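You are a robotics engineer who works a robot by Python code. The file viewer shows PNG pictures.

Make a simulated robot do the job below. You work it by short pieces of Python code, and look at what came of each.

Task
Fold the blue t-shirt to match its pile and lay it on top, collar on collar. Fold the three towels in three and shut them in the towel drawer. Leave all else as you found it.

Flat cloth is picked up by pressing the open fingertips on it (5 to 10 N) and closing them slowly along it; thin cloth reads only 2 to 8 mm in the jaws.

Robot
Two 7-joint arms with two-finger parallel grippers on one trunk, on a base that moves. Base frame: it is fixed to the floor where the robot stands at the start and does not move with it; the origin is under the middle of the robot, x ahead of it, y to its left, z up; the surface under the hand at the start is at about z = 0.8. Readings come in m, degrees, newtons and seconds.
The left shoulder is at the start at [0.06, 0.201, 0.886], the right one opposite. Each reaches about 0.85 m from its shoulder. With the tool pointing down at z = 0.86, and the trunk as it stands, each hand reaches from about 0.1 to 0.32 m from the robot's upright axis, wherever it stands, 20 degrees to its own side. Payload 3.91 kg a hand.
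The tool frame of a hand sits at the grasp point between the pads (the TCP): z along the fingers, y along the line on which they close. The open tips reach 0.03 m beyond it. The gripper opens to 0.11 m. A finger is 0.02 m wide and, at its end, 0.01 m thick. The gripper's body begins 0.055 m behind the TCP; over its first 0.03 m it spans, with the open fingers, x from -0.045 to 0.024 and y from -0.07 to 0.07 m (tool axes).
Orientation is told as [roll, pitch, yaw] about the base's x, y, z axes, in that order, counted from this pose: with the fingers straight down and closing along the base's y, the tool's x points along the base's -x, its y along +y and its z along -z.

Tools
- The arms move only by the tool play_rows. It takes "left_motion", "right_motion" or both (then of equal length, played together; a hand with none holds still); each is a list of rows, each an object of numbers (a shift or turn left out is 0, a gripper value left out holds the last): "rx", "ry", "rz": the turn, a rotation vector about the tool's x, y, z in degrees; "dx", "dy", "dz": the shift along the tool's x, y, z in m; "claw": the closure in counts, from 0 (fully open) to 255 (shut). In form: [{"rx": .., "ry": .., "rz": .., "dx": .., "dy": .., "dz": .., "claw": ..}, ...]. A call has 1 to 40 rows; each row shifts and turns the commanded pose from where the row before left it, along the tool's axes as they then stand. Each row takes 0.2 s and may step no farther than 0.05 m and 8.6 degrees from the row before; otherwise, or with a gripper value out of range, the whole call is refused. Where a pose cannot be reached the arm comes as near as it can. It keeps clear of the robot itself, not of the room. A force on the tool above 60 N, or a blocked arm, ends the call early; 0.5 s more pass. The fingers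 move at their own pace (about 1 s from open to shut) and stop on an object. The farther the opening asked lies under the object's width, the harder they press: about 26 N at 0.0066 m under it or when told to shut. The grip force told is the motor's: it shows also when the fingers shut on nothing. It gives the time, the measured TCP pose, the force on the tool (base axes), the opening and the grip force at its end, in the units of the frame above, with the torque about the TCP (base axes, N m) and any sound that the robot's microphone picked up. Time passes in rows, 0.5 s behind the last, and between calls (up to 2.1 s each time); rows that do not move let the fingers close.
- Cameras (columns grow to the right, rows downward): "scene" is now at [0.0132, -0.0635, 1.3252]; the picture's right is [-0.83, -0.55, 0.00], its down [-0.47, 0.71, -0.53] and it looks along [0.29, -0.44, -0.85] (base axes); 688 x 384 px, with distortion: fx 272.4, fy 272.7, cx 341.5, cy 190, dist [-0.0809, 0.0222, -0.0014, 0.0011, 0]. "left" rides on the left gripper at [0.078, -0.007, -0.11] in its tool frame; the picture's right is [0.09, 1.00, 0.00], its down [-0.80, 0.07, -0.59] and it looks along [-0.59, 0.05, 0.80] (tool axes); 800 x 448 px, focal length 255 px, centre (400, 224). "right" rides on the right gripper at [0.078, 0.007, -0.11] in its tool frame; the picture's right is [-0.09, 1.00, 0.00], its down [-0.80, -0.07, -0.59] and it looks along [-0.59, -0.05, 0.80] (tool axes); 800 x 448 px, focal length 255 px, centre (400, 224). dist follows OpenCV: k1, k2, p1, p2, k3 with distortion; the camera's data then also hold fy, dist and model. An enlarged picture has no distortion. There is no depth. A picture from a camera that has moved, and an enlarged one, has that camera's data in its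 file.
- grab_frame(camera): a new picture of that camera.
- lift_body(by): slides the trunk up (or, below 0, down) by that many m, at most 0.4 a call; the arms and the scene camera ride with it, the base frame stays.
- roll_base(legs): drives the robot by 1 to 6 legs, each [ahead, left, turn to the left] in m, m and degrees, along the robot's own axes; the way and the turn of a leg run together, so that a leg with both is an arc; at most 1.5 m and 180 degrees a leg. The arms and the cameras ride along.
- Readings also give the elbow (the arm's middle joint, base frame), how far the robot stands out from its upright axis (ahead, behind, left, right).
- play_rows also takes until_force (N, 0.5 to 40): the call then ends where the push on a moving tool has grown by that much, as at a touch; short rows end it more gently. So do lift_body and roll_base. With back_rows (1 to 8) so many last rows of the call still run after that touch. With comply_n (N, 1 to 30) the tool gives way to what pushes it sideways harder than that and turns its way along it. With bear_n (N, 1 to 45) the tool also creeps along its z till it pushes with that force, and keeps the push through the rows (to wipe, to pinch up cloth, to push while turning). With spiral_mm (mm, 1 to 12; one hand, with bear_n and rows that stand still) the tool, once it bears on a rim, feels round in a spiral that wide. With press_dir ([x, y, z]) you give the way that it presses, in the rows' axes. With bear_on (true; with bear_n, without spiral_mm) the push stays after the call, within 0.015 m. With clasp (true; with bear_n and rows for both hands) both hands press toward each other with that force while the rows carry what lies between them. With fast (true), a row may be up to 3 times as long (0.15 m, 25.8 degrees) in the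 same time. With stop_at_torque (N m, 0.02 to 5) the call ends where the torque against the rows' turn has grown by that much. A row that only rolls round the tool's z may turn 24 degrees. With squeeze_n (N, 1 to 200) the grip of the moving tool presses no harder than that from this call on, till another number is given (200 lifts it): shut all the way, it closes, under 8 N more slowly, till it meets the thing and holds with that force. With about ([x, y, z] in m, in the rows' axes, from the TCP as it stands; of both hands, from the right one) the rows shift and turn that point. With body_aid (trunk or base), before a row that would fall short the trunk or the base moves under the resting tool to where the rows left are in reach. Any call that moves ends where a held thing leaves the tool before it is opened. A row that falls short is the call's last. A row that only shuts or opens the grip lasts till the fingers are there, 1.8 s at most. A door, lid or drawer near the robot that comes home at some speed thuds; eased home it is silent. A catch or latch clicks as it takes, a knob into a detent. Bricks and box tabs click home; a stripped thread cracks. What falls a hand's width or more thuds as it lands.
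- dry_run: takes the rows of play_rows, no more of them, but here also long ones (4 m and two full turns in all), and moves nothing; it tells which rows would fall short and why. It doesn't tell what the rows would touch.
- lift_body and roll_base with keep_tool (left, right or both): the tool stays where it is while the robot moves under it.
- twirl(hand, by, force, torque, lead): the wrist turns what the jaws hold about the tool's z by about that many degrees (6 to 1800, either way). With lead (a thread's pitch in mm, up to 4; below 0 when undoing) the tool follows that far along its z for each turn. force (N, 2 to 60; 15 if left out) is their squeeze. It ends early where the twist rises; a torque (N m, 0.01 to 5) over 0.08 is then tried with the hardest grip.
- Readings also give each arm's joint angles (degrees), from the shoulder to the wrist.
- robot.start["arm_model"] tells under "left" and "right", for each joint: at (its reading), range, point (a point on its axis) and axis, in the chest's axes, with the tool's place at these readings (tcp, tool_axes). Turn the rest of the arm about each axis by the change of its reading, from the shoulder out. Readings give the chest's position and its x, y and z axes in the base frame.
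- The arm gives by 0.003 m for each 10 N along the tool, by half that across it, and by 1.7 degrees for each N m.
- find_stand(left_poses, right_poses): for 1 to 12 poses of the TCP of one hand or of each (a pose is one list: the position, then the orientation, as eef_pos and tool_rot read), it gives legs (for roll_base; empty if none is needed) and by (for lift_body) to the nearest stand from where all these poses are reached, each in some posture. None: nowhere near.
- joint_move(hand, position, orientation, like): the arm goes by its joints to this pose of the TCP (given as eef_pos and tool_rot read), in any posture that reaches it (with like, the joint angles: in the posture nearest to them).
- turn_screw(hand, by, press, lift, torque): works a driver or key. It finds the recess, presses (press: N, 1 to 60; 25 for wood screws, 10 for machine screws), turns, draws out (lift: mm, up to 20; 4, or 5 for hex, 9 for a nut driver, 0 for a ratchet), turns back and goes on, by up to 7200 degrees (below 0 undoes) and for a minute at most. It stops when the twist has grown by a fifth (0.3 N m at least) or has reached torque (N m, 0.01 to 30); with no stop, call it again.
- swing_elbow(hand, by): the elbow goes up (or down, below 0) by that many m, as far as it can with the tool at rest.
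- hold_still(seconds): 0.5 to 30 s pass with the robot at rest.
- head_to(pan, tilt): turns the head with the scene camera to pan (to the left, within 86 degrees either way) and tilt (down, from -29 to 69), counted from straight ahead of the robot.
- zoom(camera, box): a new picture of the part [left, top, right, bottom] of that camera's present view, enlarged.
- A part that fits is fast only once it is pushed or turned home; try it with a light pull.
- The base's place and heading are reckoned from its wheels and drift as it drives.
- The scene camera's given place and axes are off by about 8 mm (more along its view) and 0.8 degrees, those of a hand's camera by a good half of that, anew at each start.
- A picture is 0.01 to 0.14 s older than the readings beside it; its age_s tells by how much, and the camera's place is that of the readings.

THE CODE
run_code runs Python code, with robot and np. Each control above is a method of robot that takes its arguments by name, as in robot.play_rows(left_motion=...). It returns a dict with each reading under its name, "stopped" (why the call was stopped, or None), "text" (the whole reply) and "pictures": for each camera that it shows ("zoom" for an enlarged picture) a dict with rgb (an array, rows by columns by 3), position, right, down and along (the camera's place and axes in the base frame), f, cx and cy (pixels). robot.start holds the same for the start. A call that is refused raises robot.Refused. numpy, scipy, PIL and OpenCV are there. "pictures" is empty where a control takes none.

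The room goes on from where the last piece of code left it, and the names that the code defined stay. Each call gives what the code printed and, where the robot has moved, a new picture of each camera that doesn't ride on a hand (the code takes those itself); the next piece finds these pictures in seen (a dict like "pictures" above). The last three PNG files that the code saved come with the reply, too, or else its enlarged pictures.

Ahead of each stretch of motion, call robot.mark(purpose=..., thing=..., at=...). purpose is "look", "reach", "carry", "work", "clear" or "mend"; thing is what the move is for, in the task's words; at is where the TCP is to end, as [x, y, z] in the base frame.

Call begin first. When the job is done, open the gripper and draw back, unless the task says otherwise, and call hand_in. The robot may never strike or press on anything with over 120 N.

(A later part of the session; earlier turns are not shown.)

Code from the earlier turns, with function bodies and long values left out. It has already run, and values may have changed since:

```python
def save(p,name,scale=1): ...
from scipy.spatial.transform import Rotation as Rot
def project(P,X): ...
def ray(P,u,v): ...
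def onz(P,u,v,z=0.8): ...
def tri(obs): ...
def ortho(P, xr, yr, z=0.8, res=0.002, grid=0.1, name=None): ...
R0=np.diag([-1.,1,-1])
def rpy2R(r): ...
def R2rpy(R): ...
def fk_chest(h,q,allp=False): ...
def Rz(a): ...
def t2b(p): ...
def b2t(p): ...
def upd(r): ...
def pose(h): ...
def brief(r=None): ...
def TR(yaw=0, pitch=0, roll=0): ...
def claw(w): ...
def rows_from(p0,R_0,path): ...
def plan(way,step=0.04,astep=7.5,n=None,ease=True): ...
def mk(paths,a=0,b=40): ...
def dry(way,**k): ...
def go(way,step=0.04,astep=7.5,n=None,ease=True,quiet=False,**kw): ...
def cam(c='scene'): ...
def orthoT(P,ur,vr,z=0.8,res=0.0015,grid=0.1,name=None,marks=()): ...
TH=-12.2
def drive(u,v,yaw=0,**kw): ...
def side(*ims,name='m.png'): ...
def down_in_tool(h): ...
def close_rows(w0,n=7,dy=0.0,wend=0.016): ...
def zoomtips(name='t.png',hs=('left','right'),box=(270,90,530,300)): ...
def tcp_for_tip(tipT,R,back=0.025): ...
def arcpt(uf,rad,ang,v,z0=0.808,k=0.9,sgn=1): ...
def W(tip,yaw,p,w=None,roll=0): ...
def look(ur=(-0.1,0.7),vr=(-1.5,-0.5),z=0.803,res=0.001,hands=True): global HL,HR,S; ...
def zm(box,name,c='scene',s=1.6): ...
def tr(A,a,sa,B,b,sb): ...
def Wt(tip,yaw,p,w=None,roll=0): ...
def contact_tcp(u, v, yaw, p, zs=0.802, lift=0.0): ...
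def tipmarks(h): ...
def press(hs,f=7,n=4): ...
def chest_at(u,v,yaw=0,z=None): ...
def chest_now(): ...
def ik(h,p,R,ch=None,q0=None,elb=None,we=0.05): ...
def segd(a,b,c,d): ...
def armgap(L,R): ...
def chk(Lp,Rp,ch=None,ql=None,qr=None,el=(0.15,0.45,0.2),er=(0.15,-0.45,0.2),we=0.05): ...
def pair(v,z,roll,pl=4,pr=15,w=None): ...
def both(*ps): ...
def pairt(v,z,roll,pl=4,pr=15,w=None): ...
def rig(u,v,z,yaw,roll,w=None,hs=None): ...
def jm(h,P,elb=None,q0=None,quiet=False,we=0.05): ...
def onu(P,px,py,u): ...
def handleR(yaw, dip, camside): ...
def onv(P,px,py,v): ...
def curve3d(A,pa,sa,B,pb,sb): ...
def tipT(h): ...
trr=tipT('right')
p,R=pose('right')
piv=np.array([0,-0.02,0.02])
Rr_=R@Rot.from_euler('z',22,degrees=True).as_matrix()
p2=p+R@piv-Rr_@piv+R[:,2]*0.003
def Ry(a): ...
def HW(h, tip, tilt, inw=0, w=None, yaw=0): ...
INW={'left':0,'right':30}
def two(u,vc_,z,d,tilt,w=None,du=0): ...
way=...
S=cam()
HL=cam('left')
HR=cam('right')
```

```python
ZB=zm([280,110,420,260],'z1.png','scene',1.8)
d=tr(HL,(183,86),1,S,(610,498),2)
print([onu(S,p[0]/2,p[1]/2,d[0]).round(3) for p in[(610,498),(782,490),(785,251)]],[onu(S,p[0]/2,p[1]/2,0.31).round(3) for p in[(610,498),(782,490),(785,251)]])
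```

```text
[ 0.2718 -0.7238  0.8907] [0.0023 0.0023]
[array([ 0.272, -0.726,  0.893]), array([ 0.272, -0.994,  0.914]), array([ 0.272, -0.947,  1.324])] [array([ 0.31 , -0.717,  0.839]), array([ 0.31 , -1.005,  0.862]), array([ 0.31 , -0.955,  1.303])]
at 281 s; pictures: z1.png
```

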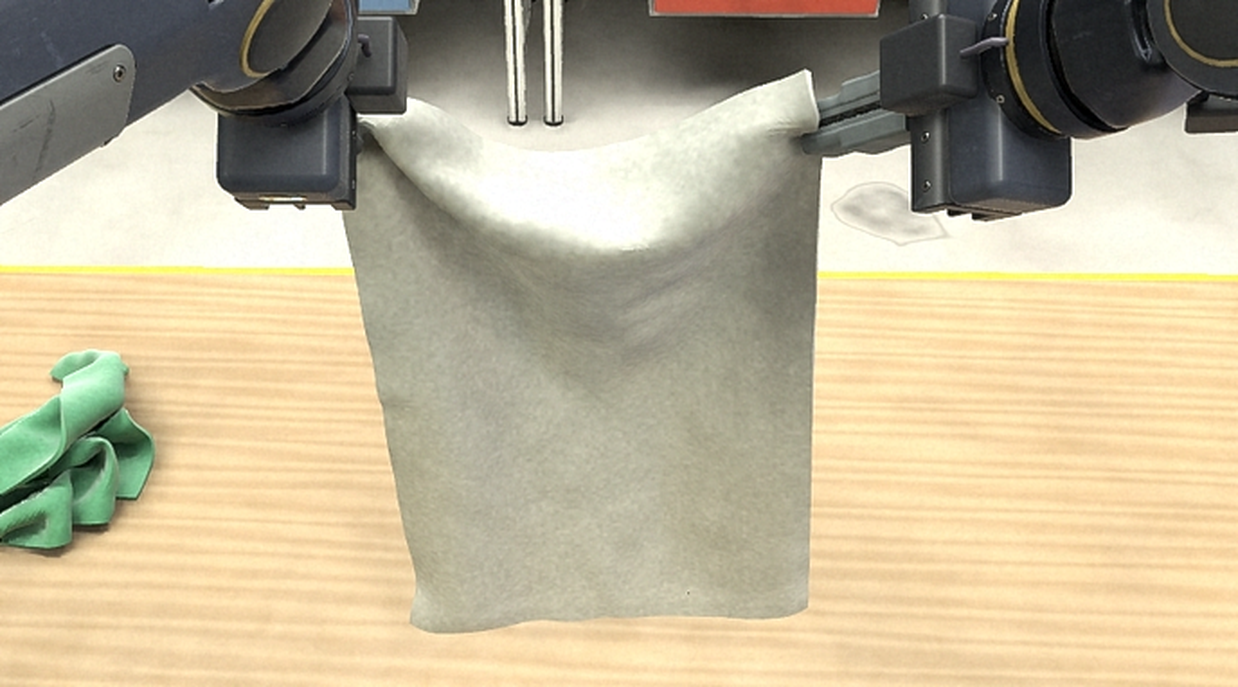

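```python
VC=-0.84; D=0.25
way=both(two(0.39,VC,1.25,D,48),two(0.43,VC,1.20,D,50),two(0.38,VC,1.16,D,45),two(0.27,VC,1.08,D,35),two(0.16,VC,0.99,D,20),two(0.07,VC,0.925,D,8),two(0.01,VC,0.885,D,0))
dry(way,step=0.03,astep=6)
robot.mark(purpose='work',thing='the white towel (lay it flat)',at=way['right'][-1][0].round(3).tolist())
go(way,step=0.03,astep=6)
r=upd(robot.head_to(pan=0,tilt=55))
def lookT(): 
    global S,HL,HR,ZT
    S=cam(); HL=cam('left'); HR=cam('right'); side(HL,HR,name='h.png')
    c=project(S,t2b([0.22,VC,0.8])); ZT=robot.zoom(camera='scene',box=[int(c[0]-115),int(max(0,c[1]-95)),int(c[0]+115),int(min(384,c[1]+95))])['pictures']['zoom']
    orthoT(ZT,(-0.05,0.5),(VC-0.3,VC+0.3),z=0.805,res=0.0007,grid=0.05,name='o1.png')
lookT()
```

```text
rows 26 every row is in reach
t 287.6 stopped None base [-0.0713, -0.7288, -12.1] chest z 1.139
  left T [ 0.0102 -0.7145  0.9157] rot [-0.3, 0.2, -102.2] F [0.1, -0.4, -0.8] w 0.0043 g 25.8 q [-19.0, 38.4, -5.1, 132.6, -49.0, 21.8, -27.6] elb [-0.04 -0.61  1.41]
  right T [ 0.0116 -0.9808  0.9105] rot [-0.4, -29.7, 77.8] F [0.5, 0.2, 0.3] w 0.0024 g 25.9 q [46.0, 43.8, 38.8, 133.7, -55.1, 20.0, -51.6] elb [-0.08 -1.28  1.31]
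  >> left joints allow a turn about the tool's z of: [160.0, -310.0] | right joints allow a turn about the tool's z of: [340.0, -140.0]
at 289 s; pictures: scene, h.png, o1.png
```

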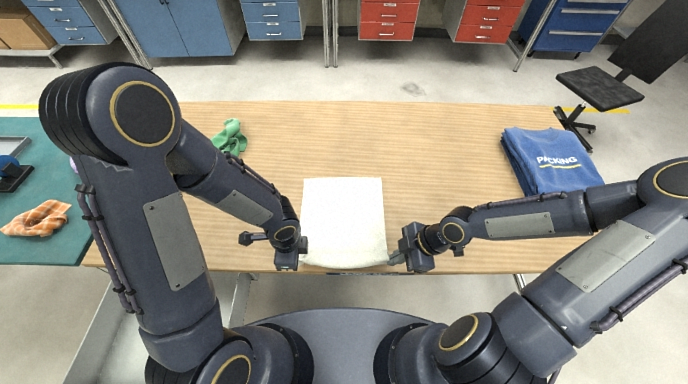

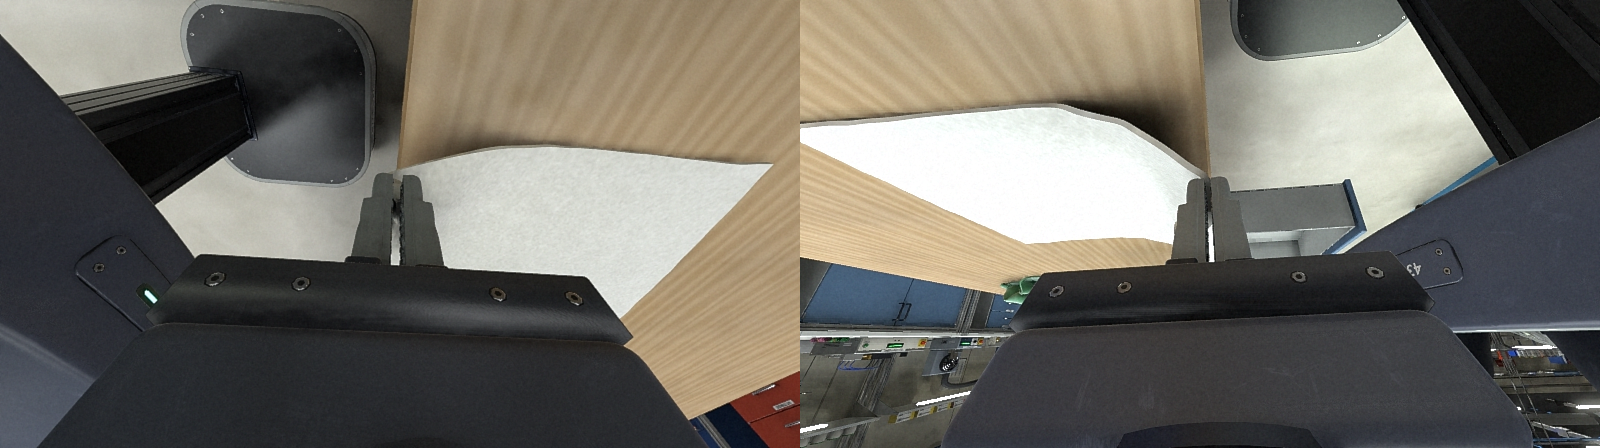

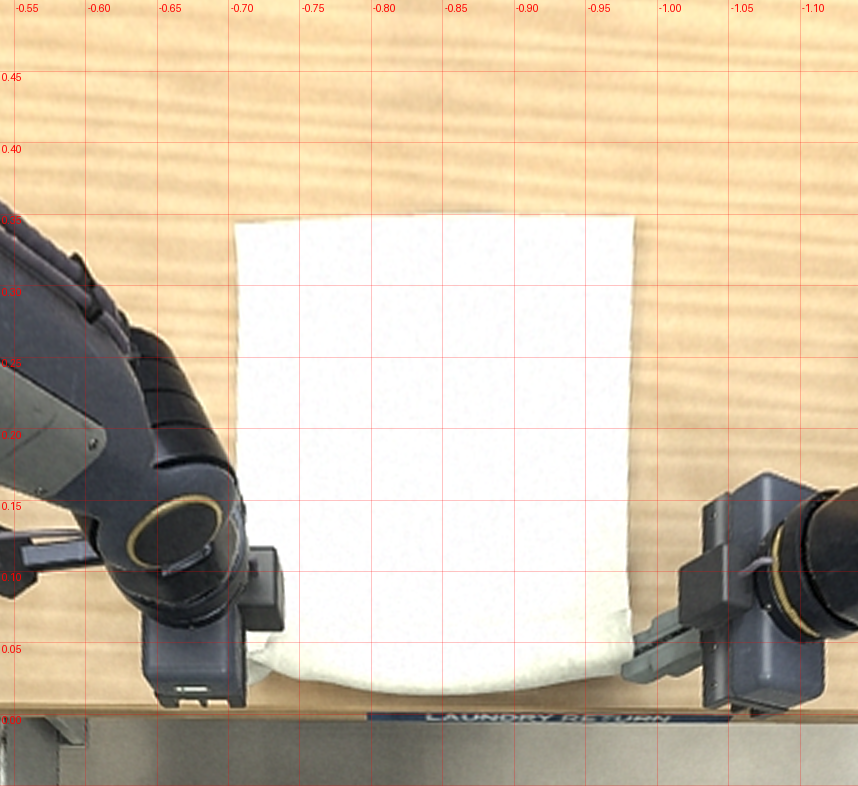

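```python
way=both(two(0.04,VC-0.002,0.872,D,-12),two(0.085,VC-0.002,0.872,D,-30),two(0.13,VC-0.002,0.852,D,-42),two(0.168,VC-0.002,0.826,D,-48))
dry(way,step=0.02,astep=6)
robot.mark(purpose='work',thing='the white towel (fold the first third)',at=way['right'][-1][0].round(3).tolist())
go(way,step=0.02,astep=6)
lookT()
```

```text
rows 12 every row is in reach
t 291.6 stopped None base [-0.0713, -0.7288, -12.1] chest z 1.139
  left T [ 0.1899 -0.7172  0.8458] rot [-47.7, -0.3, -102.2] F [-0.4, -0.3, -0.2] w 0.0043 g 25.5 q [1.8, 86.1, 10.4, 43.2, -21.2, 101.6, -72.1] elb [ 0.1  -0.62  1.16]
  right T [ 0.1874 -0.9812  0.8427] rot [52.1, -19.5, 54.7] F [-0.1, 1.4, 0.8] w 0.0024 g 25.7 q [25.5, 85.5, 38.0, 51.6, -25.8, 94.2, -64.6] elb [ 0.06 -1.19  1.11]
  >> left joints allow a turn about the tool's z of: [110.0, -270.0] | right joints allow a turn about the tool's z of: [260.0, -120.0]
at 292 s; pictures: scene, h.png, o1.png
```

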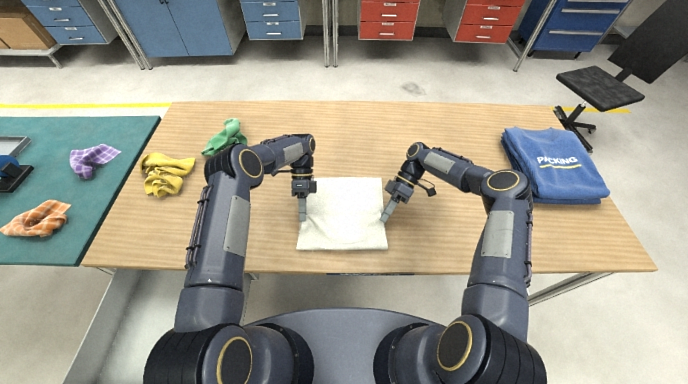

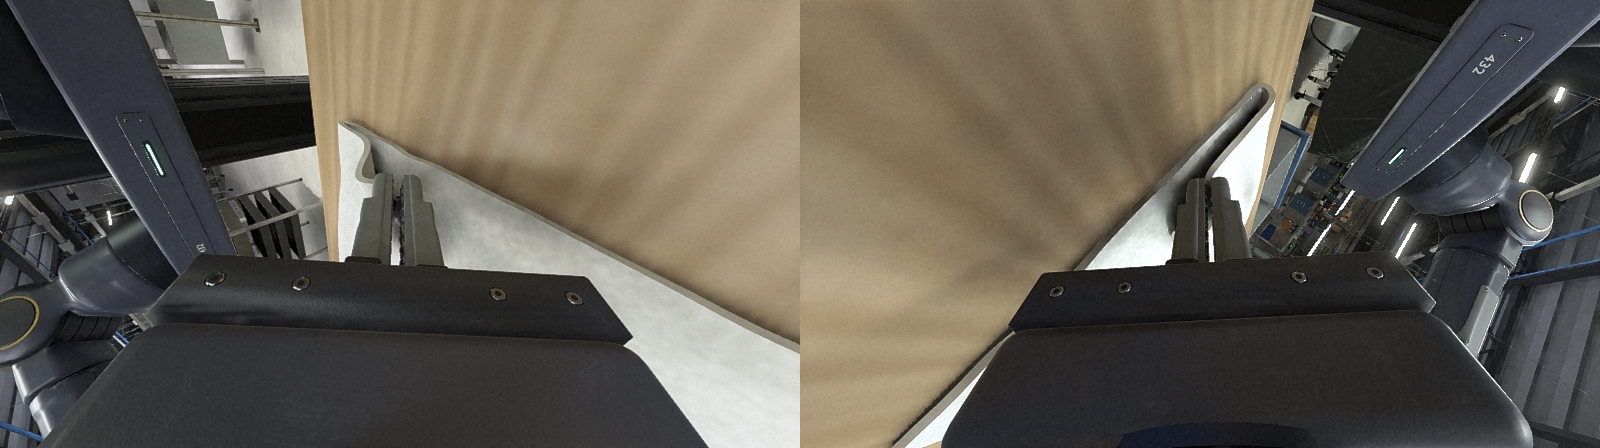

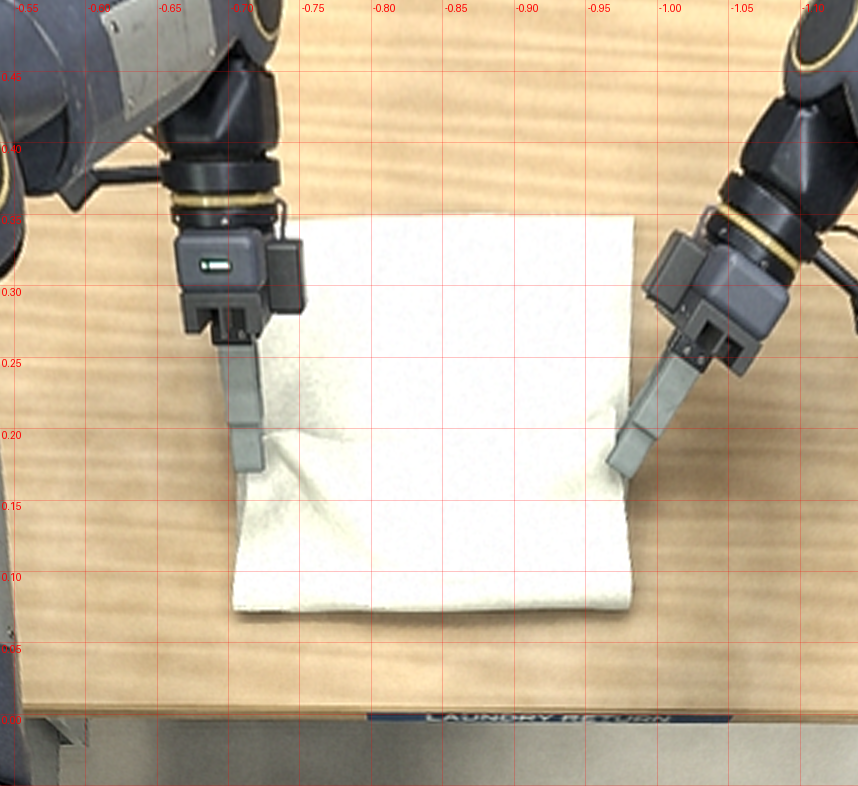

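```python
robot.mark(purpose='clear',thing='the white towel',at=t2b([0.25,-0.97,0.88]).round(3).tolist())
way=both(two(0.172,VC-0.002,0.828,D,-48,0.028))
go(way,n=4,quiet=True)
robot.mark(purpose='reach',thing='the white towel (far corners)',at=t2b([0.33,-0.968,0.83]).round(3).tolist())
vl,vr=-0.722,-0.966
way={'left':[HW('left',[0.215,-0.712,0.83],-42,0,0.028),HW('left',[0.26,-0.712,0.86],-22,0,0.035),HW('left',[0.329,vl,0.86],-3,0,0.035)],
     'right':[HW('right',[0.215,-0.975,0.83],-42,28,0.028),HW('right',[0.26,-0.975,0.86],-22,15,0.035),HW('right',[0.334,vr,0.86],-3,0,0.035)]}
dry(way,step=0.025,astep=6)
go(way,step=0.025,astep=6)
lookT()
side(orthoT(HL,(0.12,0.42),(-0.84,-0.64),z=0.805,res=0.0005,grid=0.02,marks=tipmarks('left')),orthoT(HR,(0.12,0.42),(-1.04,-0.84),z=0.805,res=0.0005,grid=0.02,marks=tipmarks('right')),name='m.png')
```

```text
rows 12 every row is in reach
t 296.6 stopped None base [-0.0713, -0.7288, -12.1] chest z 1.1398
  left T [ 0.3296 -0.7211  0.8899] rot [-3.1, 0.1, -102.2] F [-0.7, 0.0, -0.2] w 0.0354 g 0.2 q [-2.8, 72.4, 8.0, 51.4, -30.4, 65.1, -68.8] elb [ 0.08 -0.62  1.24]
  right T [ 0.3349 -0.966   0.8913] rot [3.1, -0.1, 77.8] F [0.0, -0.1, 0.3] w 0.0354 g 0.0 q [5.9, 75.2, 28.9, 50.0, -51.0, 71.6, -62.6] elb [ 0.08 -1.1   1.21]
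  >> left joints allow a turn about the tool's z of: [110.0, -270.0] | right joints allow a turn about the tool's z of: [250.0, -110.0]
at 297 s; pictures: scene, h.png, o1.png, m.png
```

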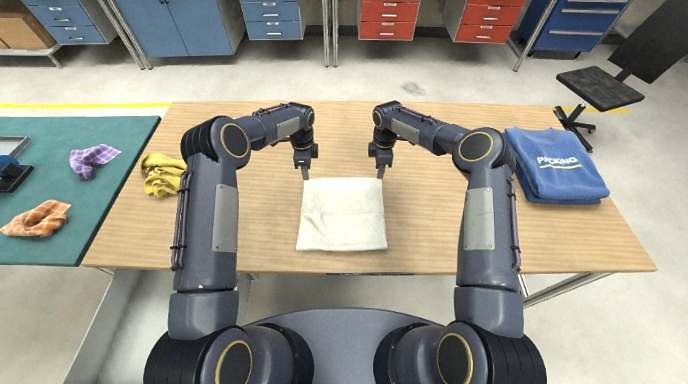

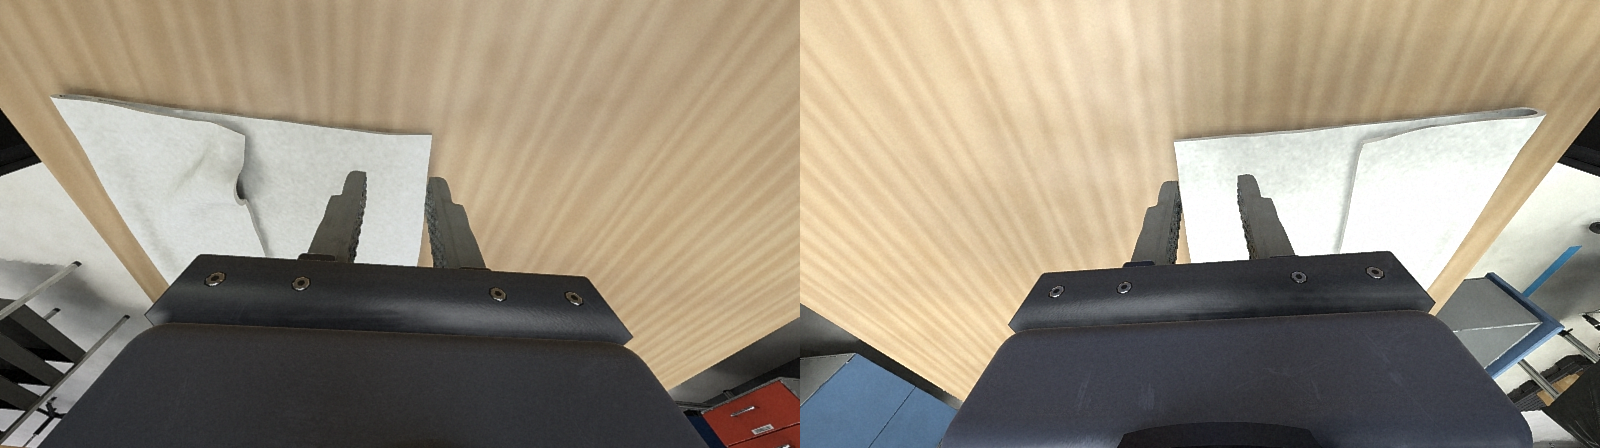

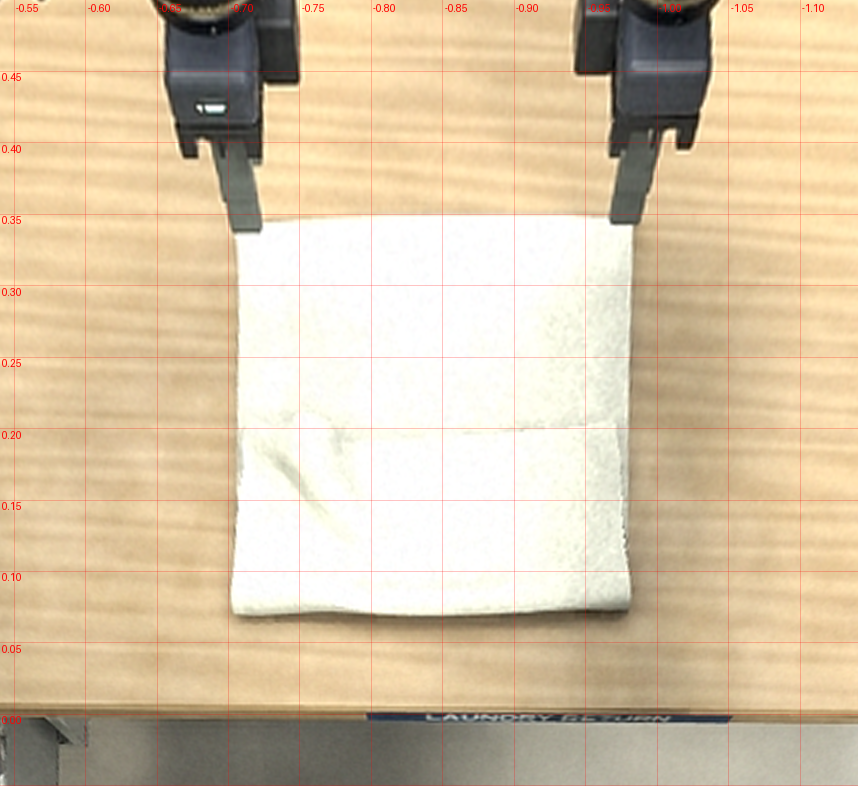

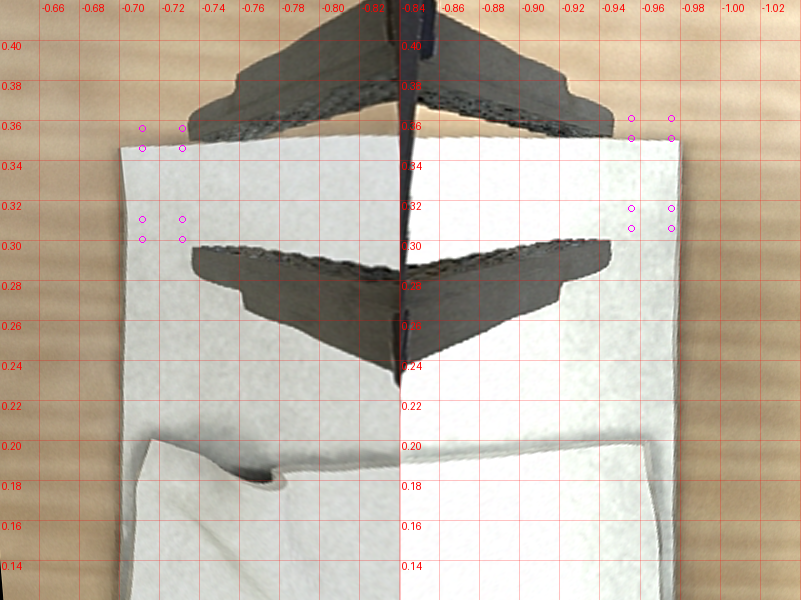

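```python
def edge_close(hs,w0,shift,n=3,wend=0.016):
    # shift: vector in table axes that the hands travel while the jaws shut
    m={}
    for h in hs:
        d=pose(h)[1].T@(Rz(TH)@np.array(shift,float))/n
        m[h+'_motion']=[{'claw':claw(w),'dx':float(d[0]),'dy':float(d[1]),'dz':float(d[2])} for w in np.linspace(w0,wend,n+1)[1:]]+[{'claw':255}]*2
    r=upd(robot.play_rows(**m)); brief(); return r
go({'left':[HW('left',[0.3325,vl,0.807],-3,0,0.035)],'right':[HW('right',[0.3365,vr,0.807],-3,0,0.035)]},step=0.016,quiet=True)
press(['left','right'],f=6); brief()
edge_close(['left','right'],0.035,[-0.009,0,0],n=2)
zoomtips(box=(290,100,510,270))
```

```text
t 300.5 stopped None base [-0.0713, -0.7288, -12.1] chest z 1.1399
  left T [ 0.3347 -0.723   0.8332] rot [-3.0, 0.0, -102.2] F [-2.4, 0.7, 6.9] w 0.035 g 0.0 q [-1.6, 80.1, 7.3, 45.9, -30.9, 62.2, -69.8] elb [ 0.09 -0.63  1.2 ]
  right T [ 0.3383 -0.9663  0.8337] rot [3.0, -0.1, 77.8] F [-1.5, -0.1, 6.5] w 0.0352 g 0.1 q [6.3, 82.2, 26.9, 45.1, -51.8, 67.8, -64.3] elb [ 0.09 -1.09  1.17]
  >> right joints allow a turn about the tool's z of: [250.0, -110.0]
t 306.6 stopped None base [-0.0713, -0.7288, -12.1] chest z 1.1398
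  left T [ 0.3262 -0.7231  0.8334] rot [-2.6, -0.4, -102.1] F [0.6, -1.4, 6.8] w 0.0077 g 4.3 q [-1.4, 78.0, 7.1, 50.5, -31.1, 59.4, -68.6] elb [ 0.09 -0.62  1.21]
  right T [ 0.3287 -0.966   0.834 ] rot [2.9, -0.4, 77.9] F [-0.2, 0.9, 4.8] w 0.0077 g 4.1 q [7.1, 80.3, 26.6, 49.7, -52.0, 65.8, -62.4] elb [ 0.09 -1.1   1.18]
  >> left joints allow a turn about the tool's z of: [110.0, -270.0] | right joints allow a turn about the tool's z of: [260.0, -110.0]
at 307 s; pictures: scene, t.png
```

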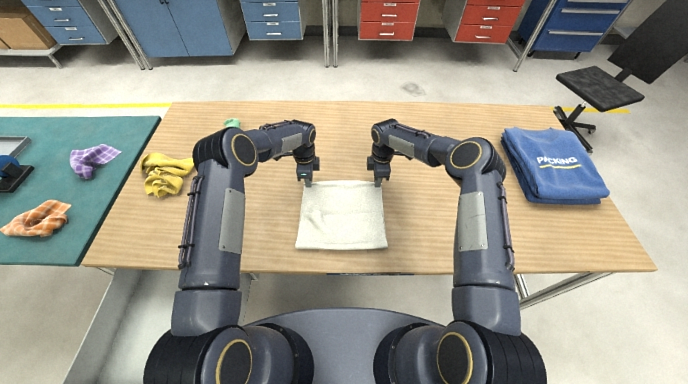

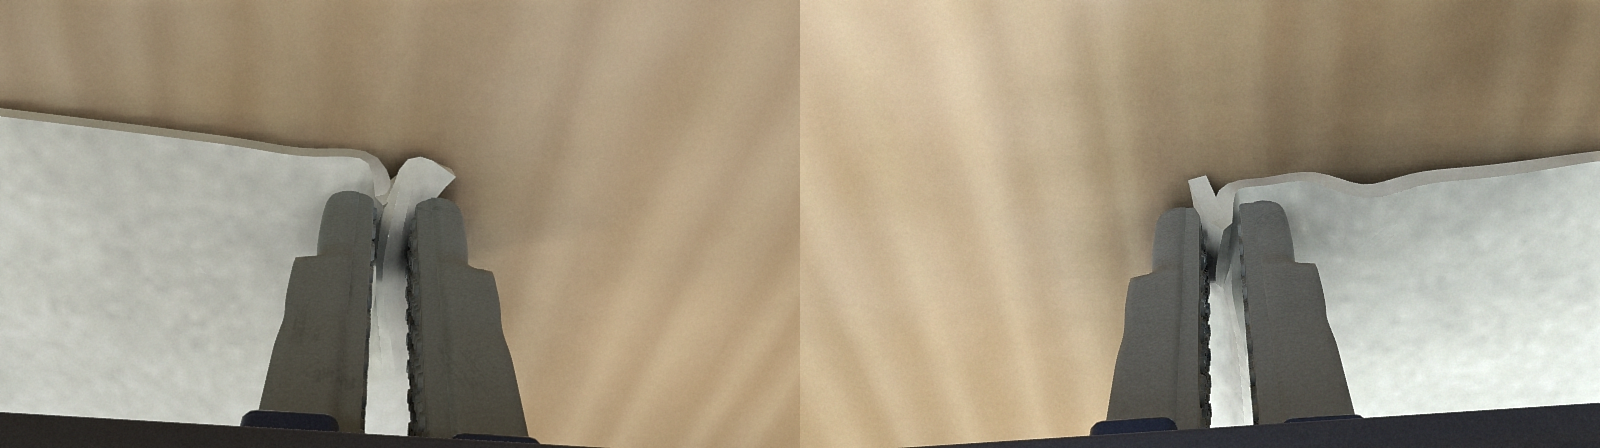

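```python
INW={'left':0,'right':0}; D=0.244; vm=-0.8445
way=both(two(0.315,vm,0.83,D,3),two(0.27,vm,0.872,D,15),two(0.21,vm,0.888,D,30),two(0.155,vm,0.868,D,42),two(0.113,vm,0.834,D,50))
dry(way,step=0.022,astep=6)
robot.mark(purpose='work',thing='the white towel (fold the last third)',at=way['right'][-1][0].round(3).tolist())
go(way,step=0.022,astep=6)
lookT()
```

```text
rows 15 every row is in reach
t 310.7 stopped None base [-0.0713, -0.7288, -12.1] chest z 1.1401
  left T [ 0.0887 -0.7223  0.8508] rot [49.4, 0.3, -102.3] F [-0.2, -0.8, -0.4] w 0.0041 g 26.4 q [-67.3, 99.0, -43.3, 135.7, 11.7, -56.9, -31.0] elb [-0.11 -0.95  1.2 ]
  right T [ 0.0919 -0.9662  0.8502] rot [-49.7, 0.2, 77.6] F [-0.1, 0.7, -0.3] w 0.0043 g 26.0 q [5.3, 73.6, 9.3, 135.6, -163.4, 83.1, 63.4] elb [ 0.08 -1.1   1.22]
  >> left joints allow a turn about the tool's z of: [0.0, -360.0] | right joints allow a turn about the tool's z of: [110.0, 0.0]
at 311 s; pictures: scene, h.png, o1.png
```

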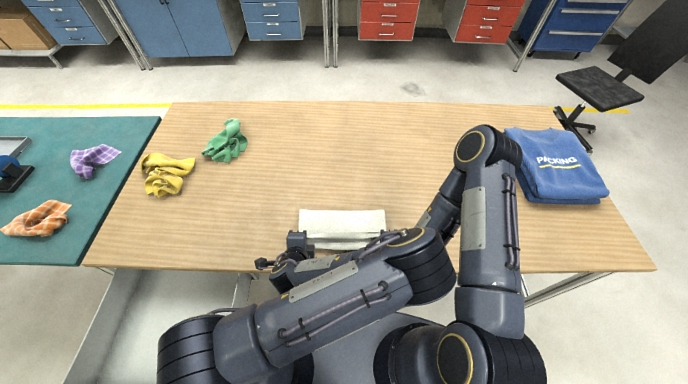

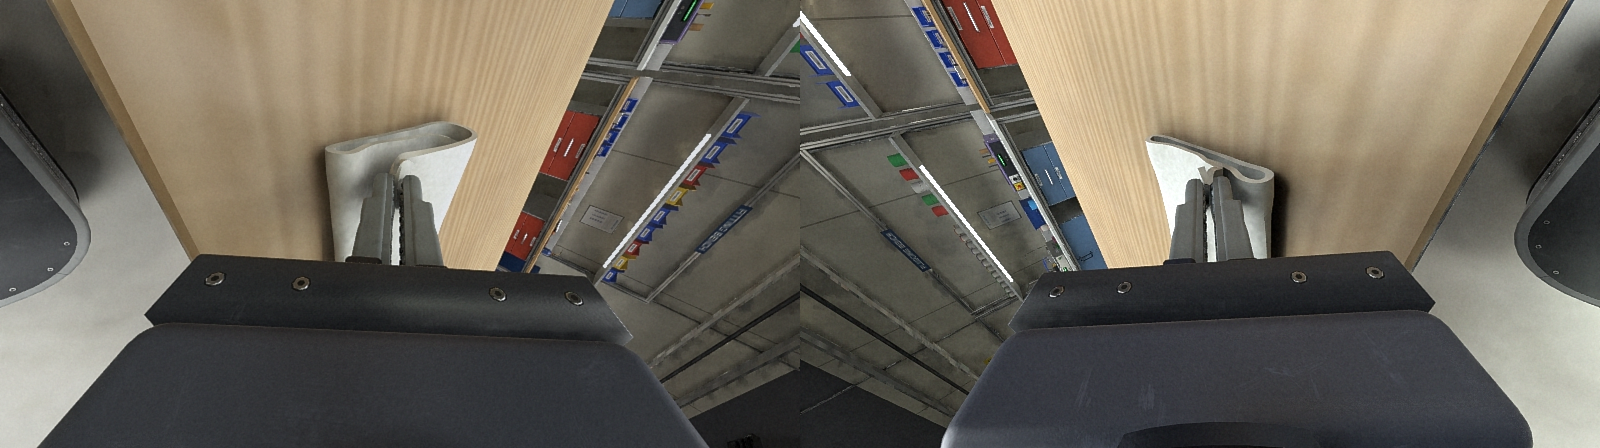

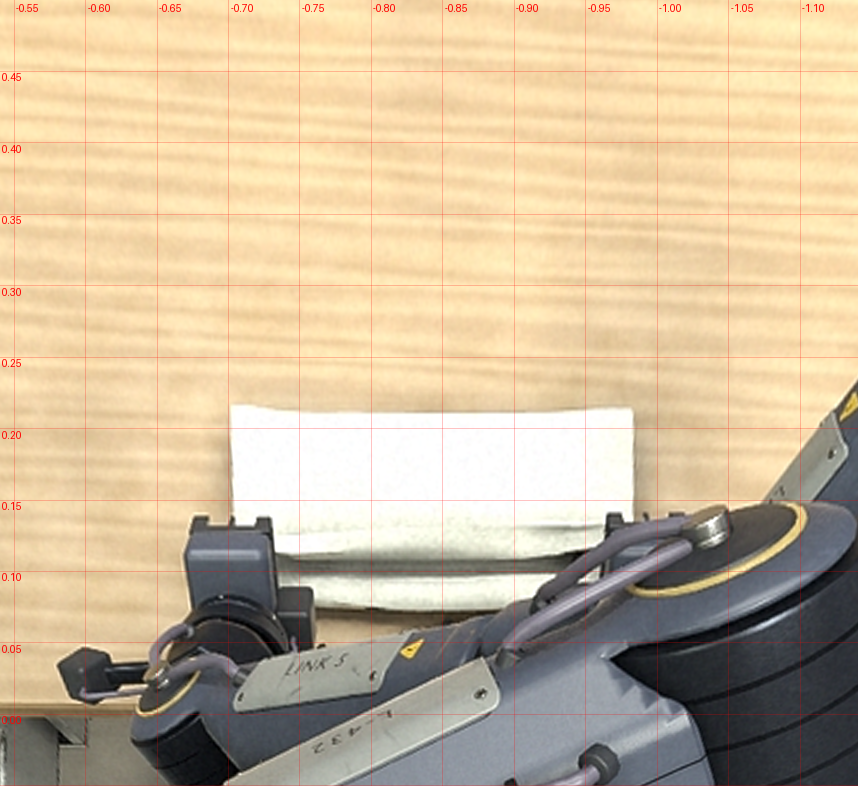

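```python
way=both(two(0.108,vm,0.835,D,42,0.028))
way2=both(two(0.085,vm,0.830,D,25,0.028),two(0.055,vm,0.829,D,14,0.028),two(0.05,vm,0.86,D+0.02,5,0.028),two(0.07,vm,0.92,D+0.10,0,0.028))
dry({h:way[h]+way2[h] for h in way},step=0.018,astep=6)
robot.mark(purpose='clear',thing='the white towel',at=way2['right'][-1][0].round(3).tolist())
go(way,n=4,quiet=True)
go(way2,step=0.018,astep=6)
lookT()
```

```text
rows 14 every row is in reach
t 315.1 stopped None base [-0.0713, -0.7288, -12.1] chest z 1.1389
  left T [ 0.0696 -0.6721  0.9496] rot [0.0, 0.0, -102.1] F [-0.3, -0.4, -0.1] w 0.0281 g 0.1 q [-8.8, 31.9, -2.5, 123.1, -36.2, 32.6, -51.4] elb [-0.06 -0.57  1.42]
  right T [ 0.07   -1.0169  0.9498] rot [0.1, -0.1, 77.9] F [0.1, -0.3, 0.3] w 0.0282 g 0.0 q [9.0, 32.5, 17.2, 123.2, -50.0, 39.2, -40.8] elb [-0.06 -1.17  1.4 ]
  >> left joints allow a turn about the tool's z of: [140.0, -310.0] | right joints allow a turn about the tool's z of: [320.0, -150.0]
at 315 s; pictures: scene, h.png, o1.png
```

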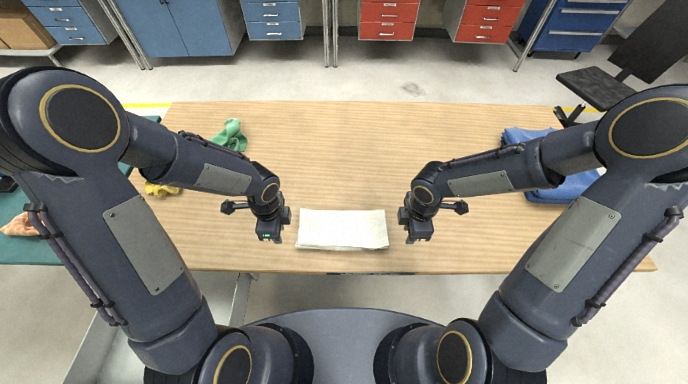

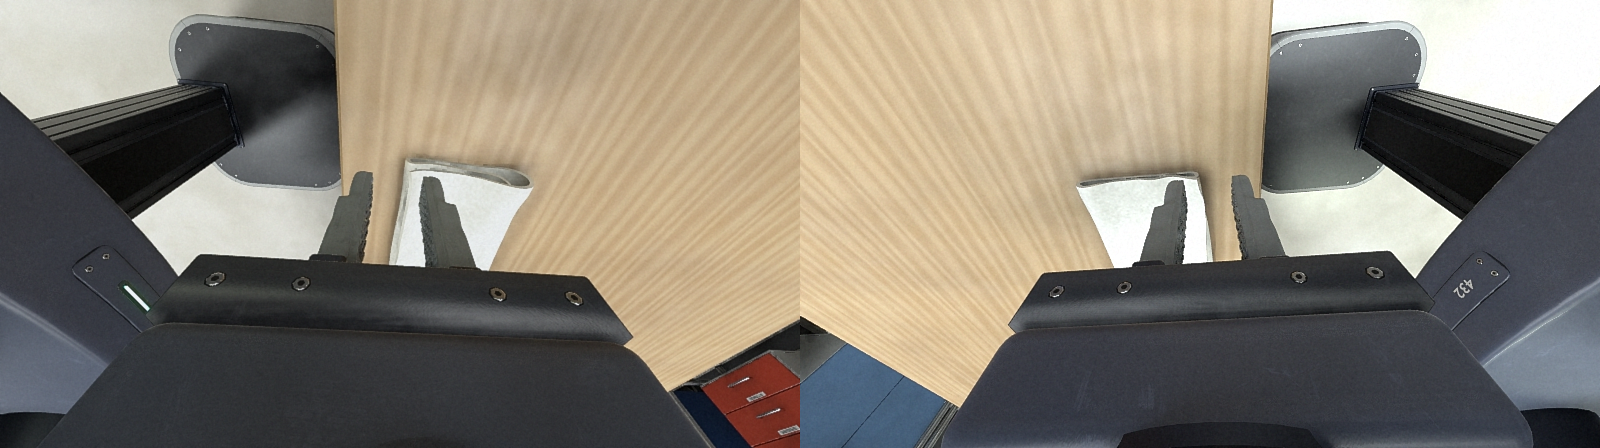

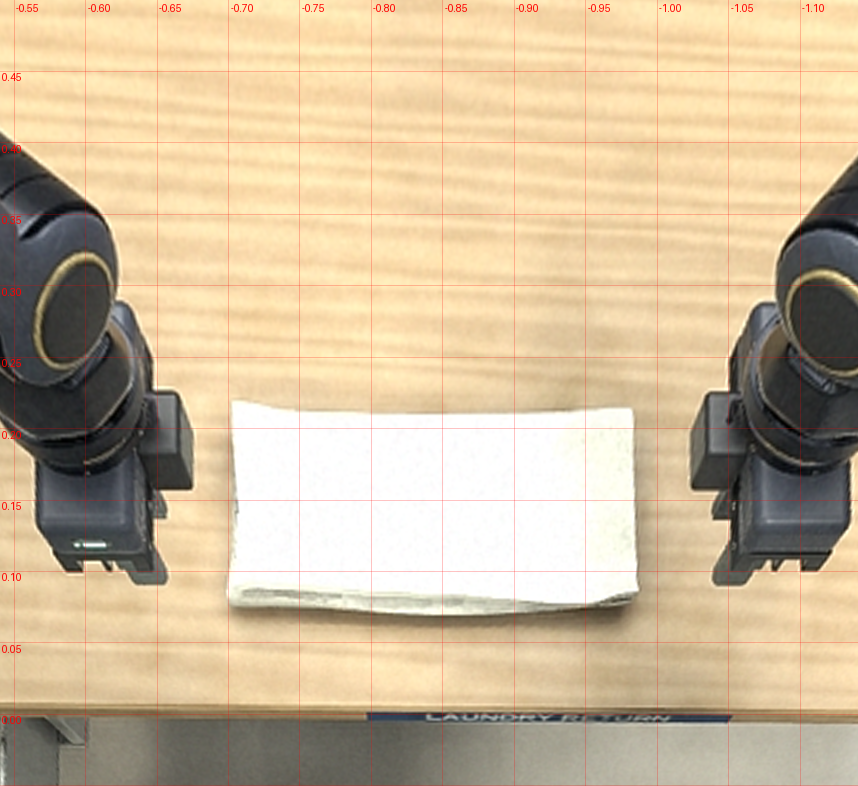

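```python
way={'left':[Wt([0.14,-0.72,0.875],0,0,0.045,-7)],'right':[Wt([0.10,-1.12,1.02],60,20,0.035)]}
dry(way)
robot.mark(purpose='reach',thing='the folded white towel',at=t2b([0.14,-0.72,0.835]).round(3).tolist())
go(way)
HL=cam('left')
orthoT(HL,(0.02,0.26),(-0.88,-0.62),z=0.815,res=0.0004,grid=0.02,marks=tipmarks('left'),name='m.png')
```

```text
rows 14 every row is in reach
t 318.9 stopped None base [-0.0713, -0.7288, -12.1] chest z 1.1389
  left T [ 0.1402 -0.7163  0.9049] rot [-6.8, -0.2, -12.0] F [-0.7, 0.1, -0.5] w 0.0451 g 0.1 q [-18.0, 47.3, -15.6, 107.9, -3.7, 27.3, 10.5] elb [-0.01 -0.63  1.38]
  right T [ 0.094  -1.1277  1.0488] rot [-0.4, -19.9, 47.9] F [0.0, -0.2, 0.1] w 0.0352 g 0.2 q [42.8, 11.6, 27.0, 116.0, -7.3, 43.2, -73.6] elb [-0.19 -1.2   1.43]
  >> left joints allow a turn about the tool's z of: [230.0, -220.0] | right joints allow a turn about the tool's z of: [260.0, -150.0]
at 319 s; pictures: scene, m.png
```

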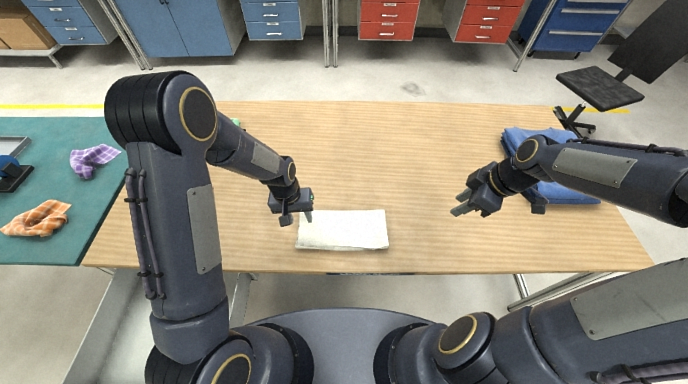

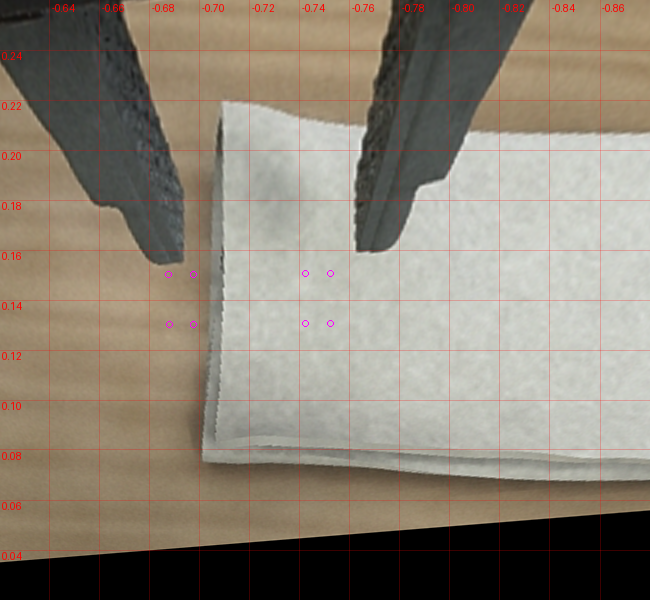

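```python
go({'left':[Wt([0.14,-0.7235,0.812],0,0,0.045,-7)]},step=0.016,quiet=True)
press(['left'],f=6); brief()
edge_close(['left'],0.045,[0,-0.011,0],n=2,wend=0.024)
zoomtips(hs=('left',),box=(270,60,530,270))
```

```text
t 321.2 stopped None base [-0.0713, -0.7288, -12.1] chest z 1.139
  left T [ 0.1396 -0.7204  0.8365] rot [-7.1, 0.0, -12.3] F [0.1, 0.4, 3.6] w 0.0451 g 0.1 q [-13.7, 57.9, -13.8, 105.2, -3.4, 19.1, 9.1] elb [ 0.04 -0.64  1.33]
  right T [ 0.0942 -1.1278  1.0488] rot [-0.4, -19.9, 47.9] F [0.3, -0.2, 0.1] w 0.0352 g 0.1 q [42.8, 11.6, 27.0, 116.0, -7.3, 43.2, -73.6] elb [-0.19 -1.2   1.43]
  >> left joints allow a turn about the tool's z of: [230.0, -220.0]
t 323.0 stopped None base [-0.0713, -0.7288, -12.1] chest z 1.1389
  left T [ 0.1401 -0.7324  0.8389] rot [-7.1, -0.2, -12.5] F [-0.1, -1.3, 7.5] w 0.0116 g 26.1 q [-15.5, 58.3, -13.9, 104.9, -3.0, 19.2, 10.2] elb [ 0.04 -0.65  1.33]
  right T [ 0.0941 -1.1281  1.0486] rot [-0.4, -19.9, 47.8] F [0.1, -0.1, 0.1] w 0.0352 g 0.0 q [42.8, 11.7, 27.0, 116.0, -7.3, 43.2, -73.6] elb [-0.19 -1.2   1.43]
  >> left joints allow a turn about the tool's z of: [230.0, -220.0]
at 323 s; pictures: scene, t.png
```

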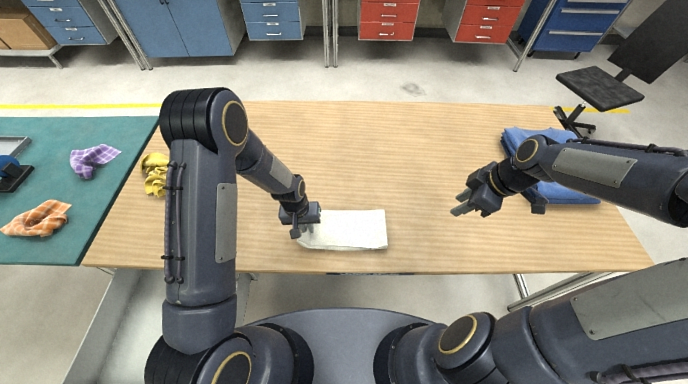

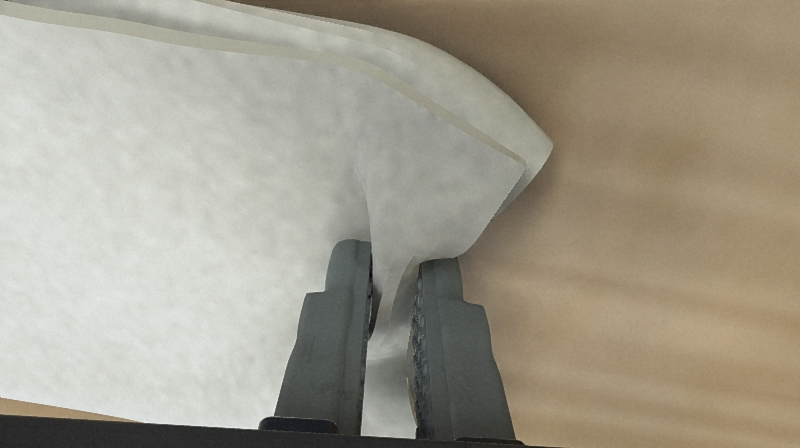

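```python
way={'left':[Wt([0.14,-0.75,0.93],0,0,None,-5),Wt([0.13,-0.74,1.09],0,0),Wt([0.02,-0.55,1.12],0,0,None,-5),Wt([-0.095,-0.455,1.06],0,0,None,-12),Wt([-0.095,-0.455,0.93],0,0,None,-15)]}
dry(way,step=0.035)
robot.mark(purpose='carry',thing='the folded white towel (into the drawer)',at=t2b([-0.095,-0.21,0.67]).round(3).tolist())
go(way,step=0.035)
r=upd(robot.head_to(pan=50,tilt=58))
S=cam(); save(S,'s.png',2); HL=cam('left'); save(HL,'h.png',1.3)
```

```text
rows 27 every row is in reach
t 329.0 stopped None base [-0.0713, -0.7288, -12.1] chest z 1.1398
  left T [-0.0959 -0.4464  0.9565] rot [-14.8, 0.5, -12.0] F [-0.5, -0.3, -0.8] w 0.01 g 22.6 q [-64.6, -23.3, -111.7, 127.9, -36.9, 45.3, -22.3] elb [-0.3  -0.42  1.39]
  right T [ 0.0938 -1.1276  1.0484] rot [-0.4, -19.9, 47.9] F [0.1, -0.2, 0.3] w 0.0352 g 0.1 q [42.8, 12.0, 26.9, 115.9, -7.5, 43.0, -73.6] elb [-0.19 -1.2   1.43]
  >> left joints allow a turn about the tool's z of: [180.0, -210.0]
at 331 s; pictures: scene, s.png, h.png
```

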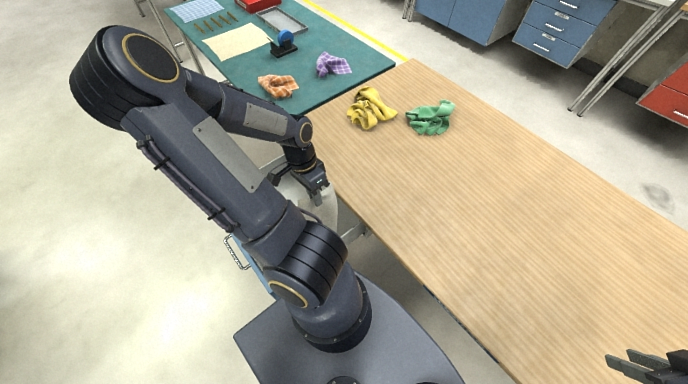

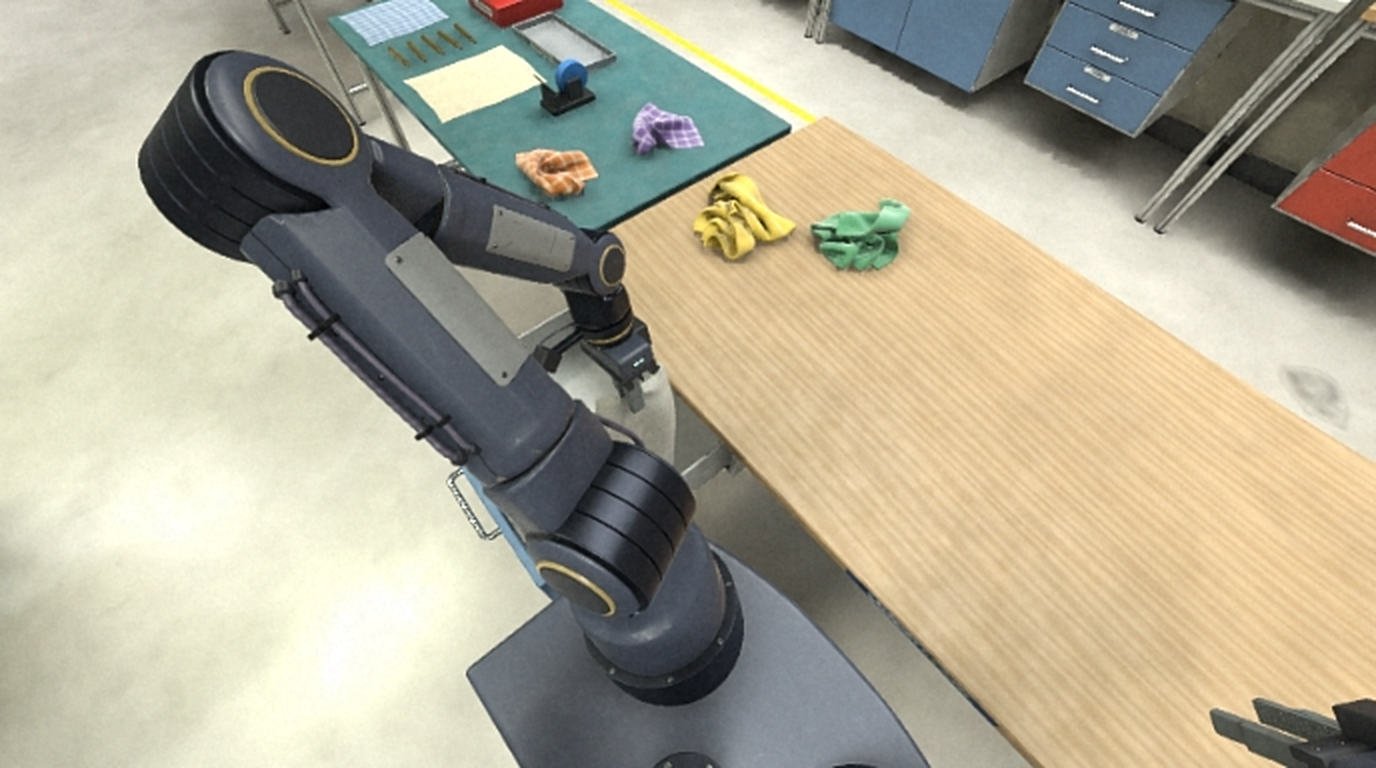

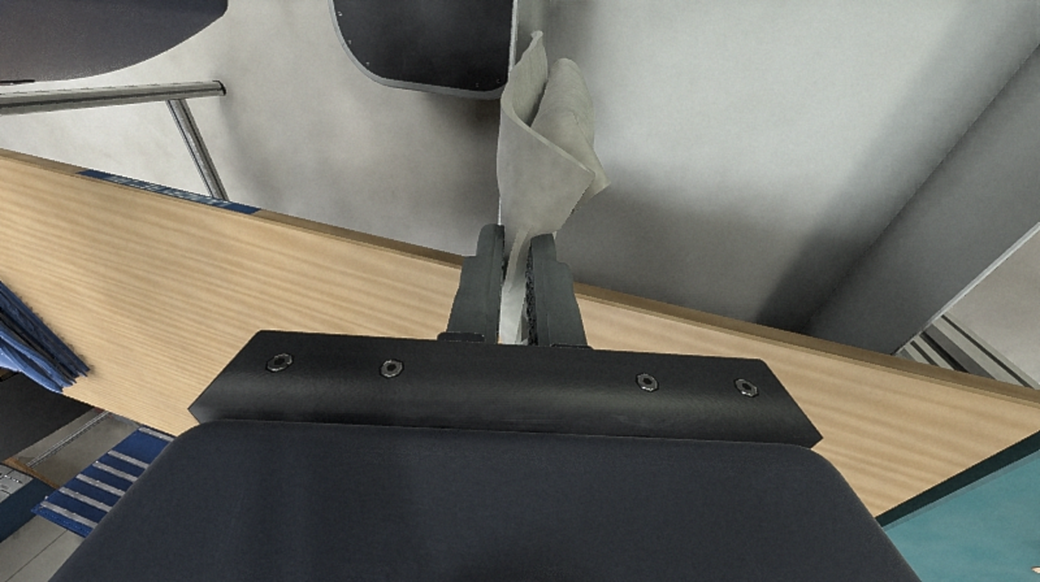

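```python
print([b2t(onz(HL,p[0]/1.3,p[1]/1.3,0.68)).round(3) for p in[(537,32),(568,60)]],b2t(onz(HL,515/1.3,10/1.3,0.74)).round(3),[b2t(onz(HL,p[0]/1.3,p[1]/1.3,0.625)).round(3) for p in[(1035,50),(810,325)]],b2t(onz(HL,960/1.3,293/1.3,0.74)).round(3))
ud=-0.095
way={'left':[Wt([ud,-0.45,0.885],0,0,None,-15),Wt([ud,-0.42,0.862],0,0,None,-18),Wt([ud,-0.365,0.82],0,0,None,-20),Wt([ud,-0.30,0.755],0,0,None,-20),Wt([ud,-0.245,0.69],0,0,None,-18),Wt([ud,-0.222,0.662],0,0,None,-15)]}
dry(way,step=0.022)
go(way,step=0.022)
S=cam(); Z1=zm([230,130,400,290],'z1.png',s=1.6); HL=cam('left'); save(HL,'h.png',1.4)
```

```text
[array([-0.189, -0.512,  0.68 ]), array([-0.17 , -0.479,  0.68 ])] [-0.198 -0.518  0.74 ] [array([-0.213, -0.099,  0.625]), array([ 0.096, -0.099,  0.625])] [-0.039 -0.1    0.74 ]
rows 20 every row is in reach
t 335.2 stopped None base [-0.0713, -0.7288, -12.1] chest z 1.1399
  left T [-0.0954 -0.2141  0.6902] rot [-15.3, 0.2, -12.1] F [0.0, -0.2, -0.8] w 0.01 g 22.0 q [-84.1, -77.2, -132.6, 60.9, -58.2, 58.6, -47.2] elb [-0.28 -0.31  1.1 ]
  right T [ 0.0939 -1.1267  1.0486] rot [-0.4, -19.9, 47.9] F [0.1, -0.1, 0.4] w 0.0352 g 0.0 q [42.8, 12.0, 26.9, 115.9, -7.5, 42.9, -73.6] elb [-0.19 -1.2   1.43]
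  >> left joints allow a turn about the tool's z of: [130.0, -220.0]
at 335 s; pictures: scene, z1.png, h.png
```

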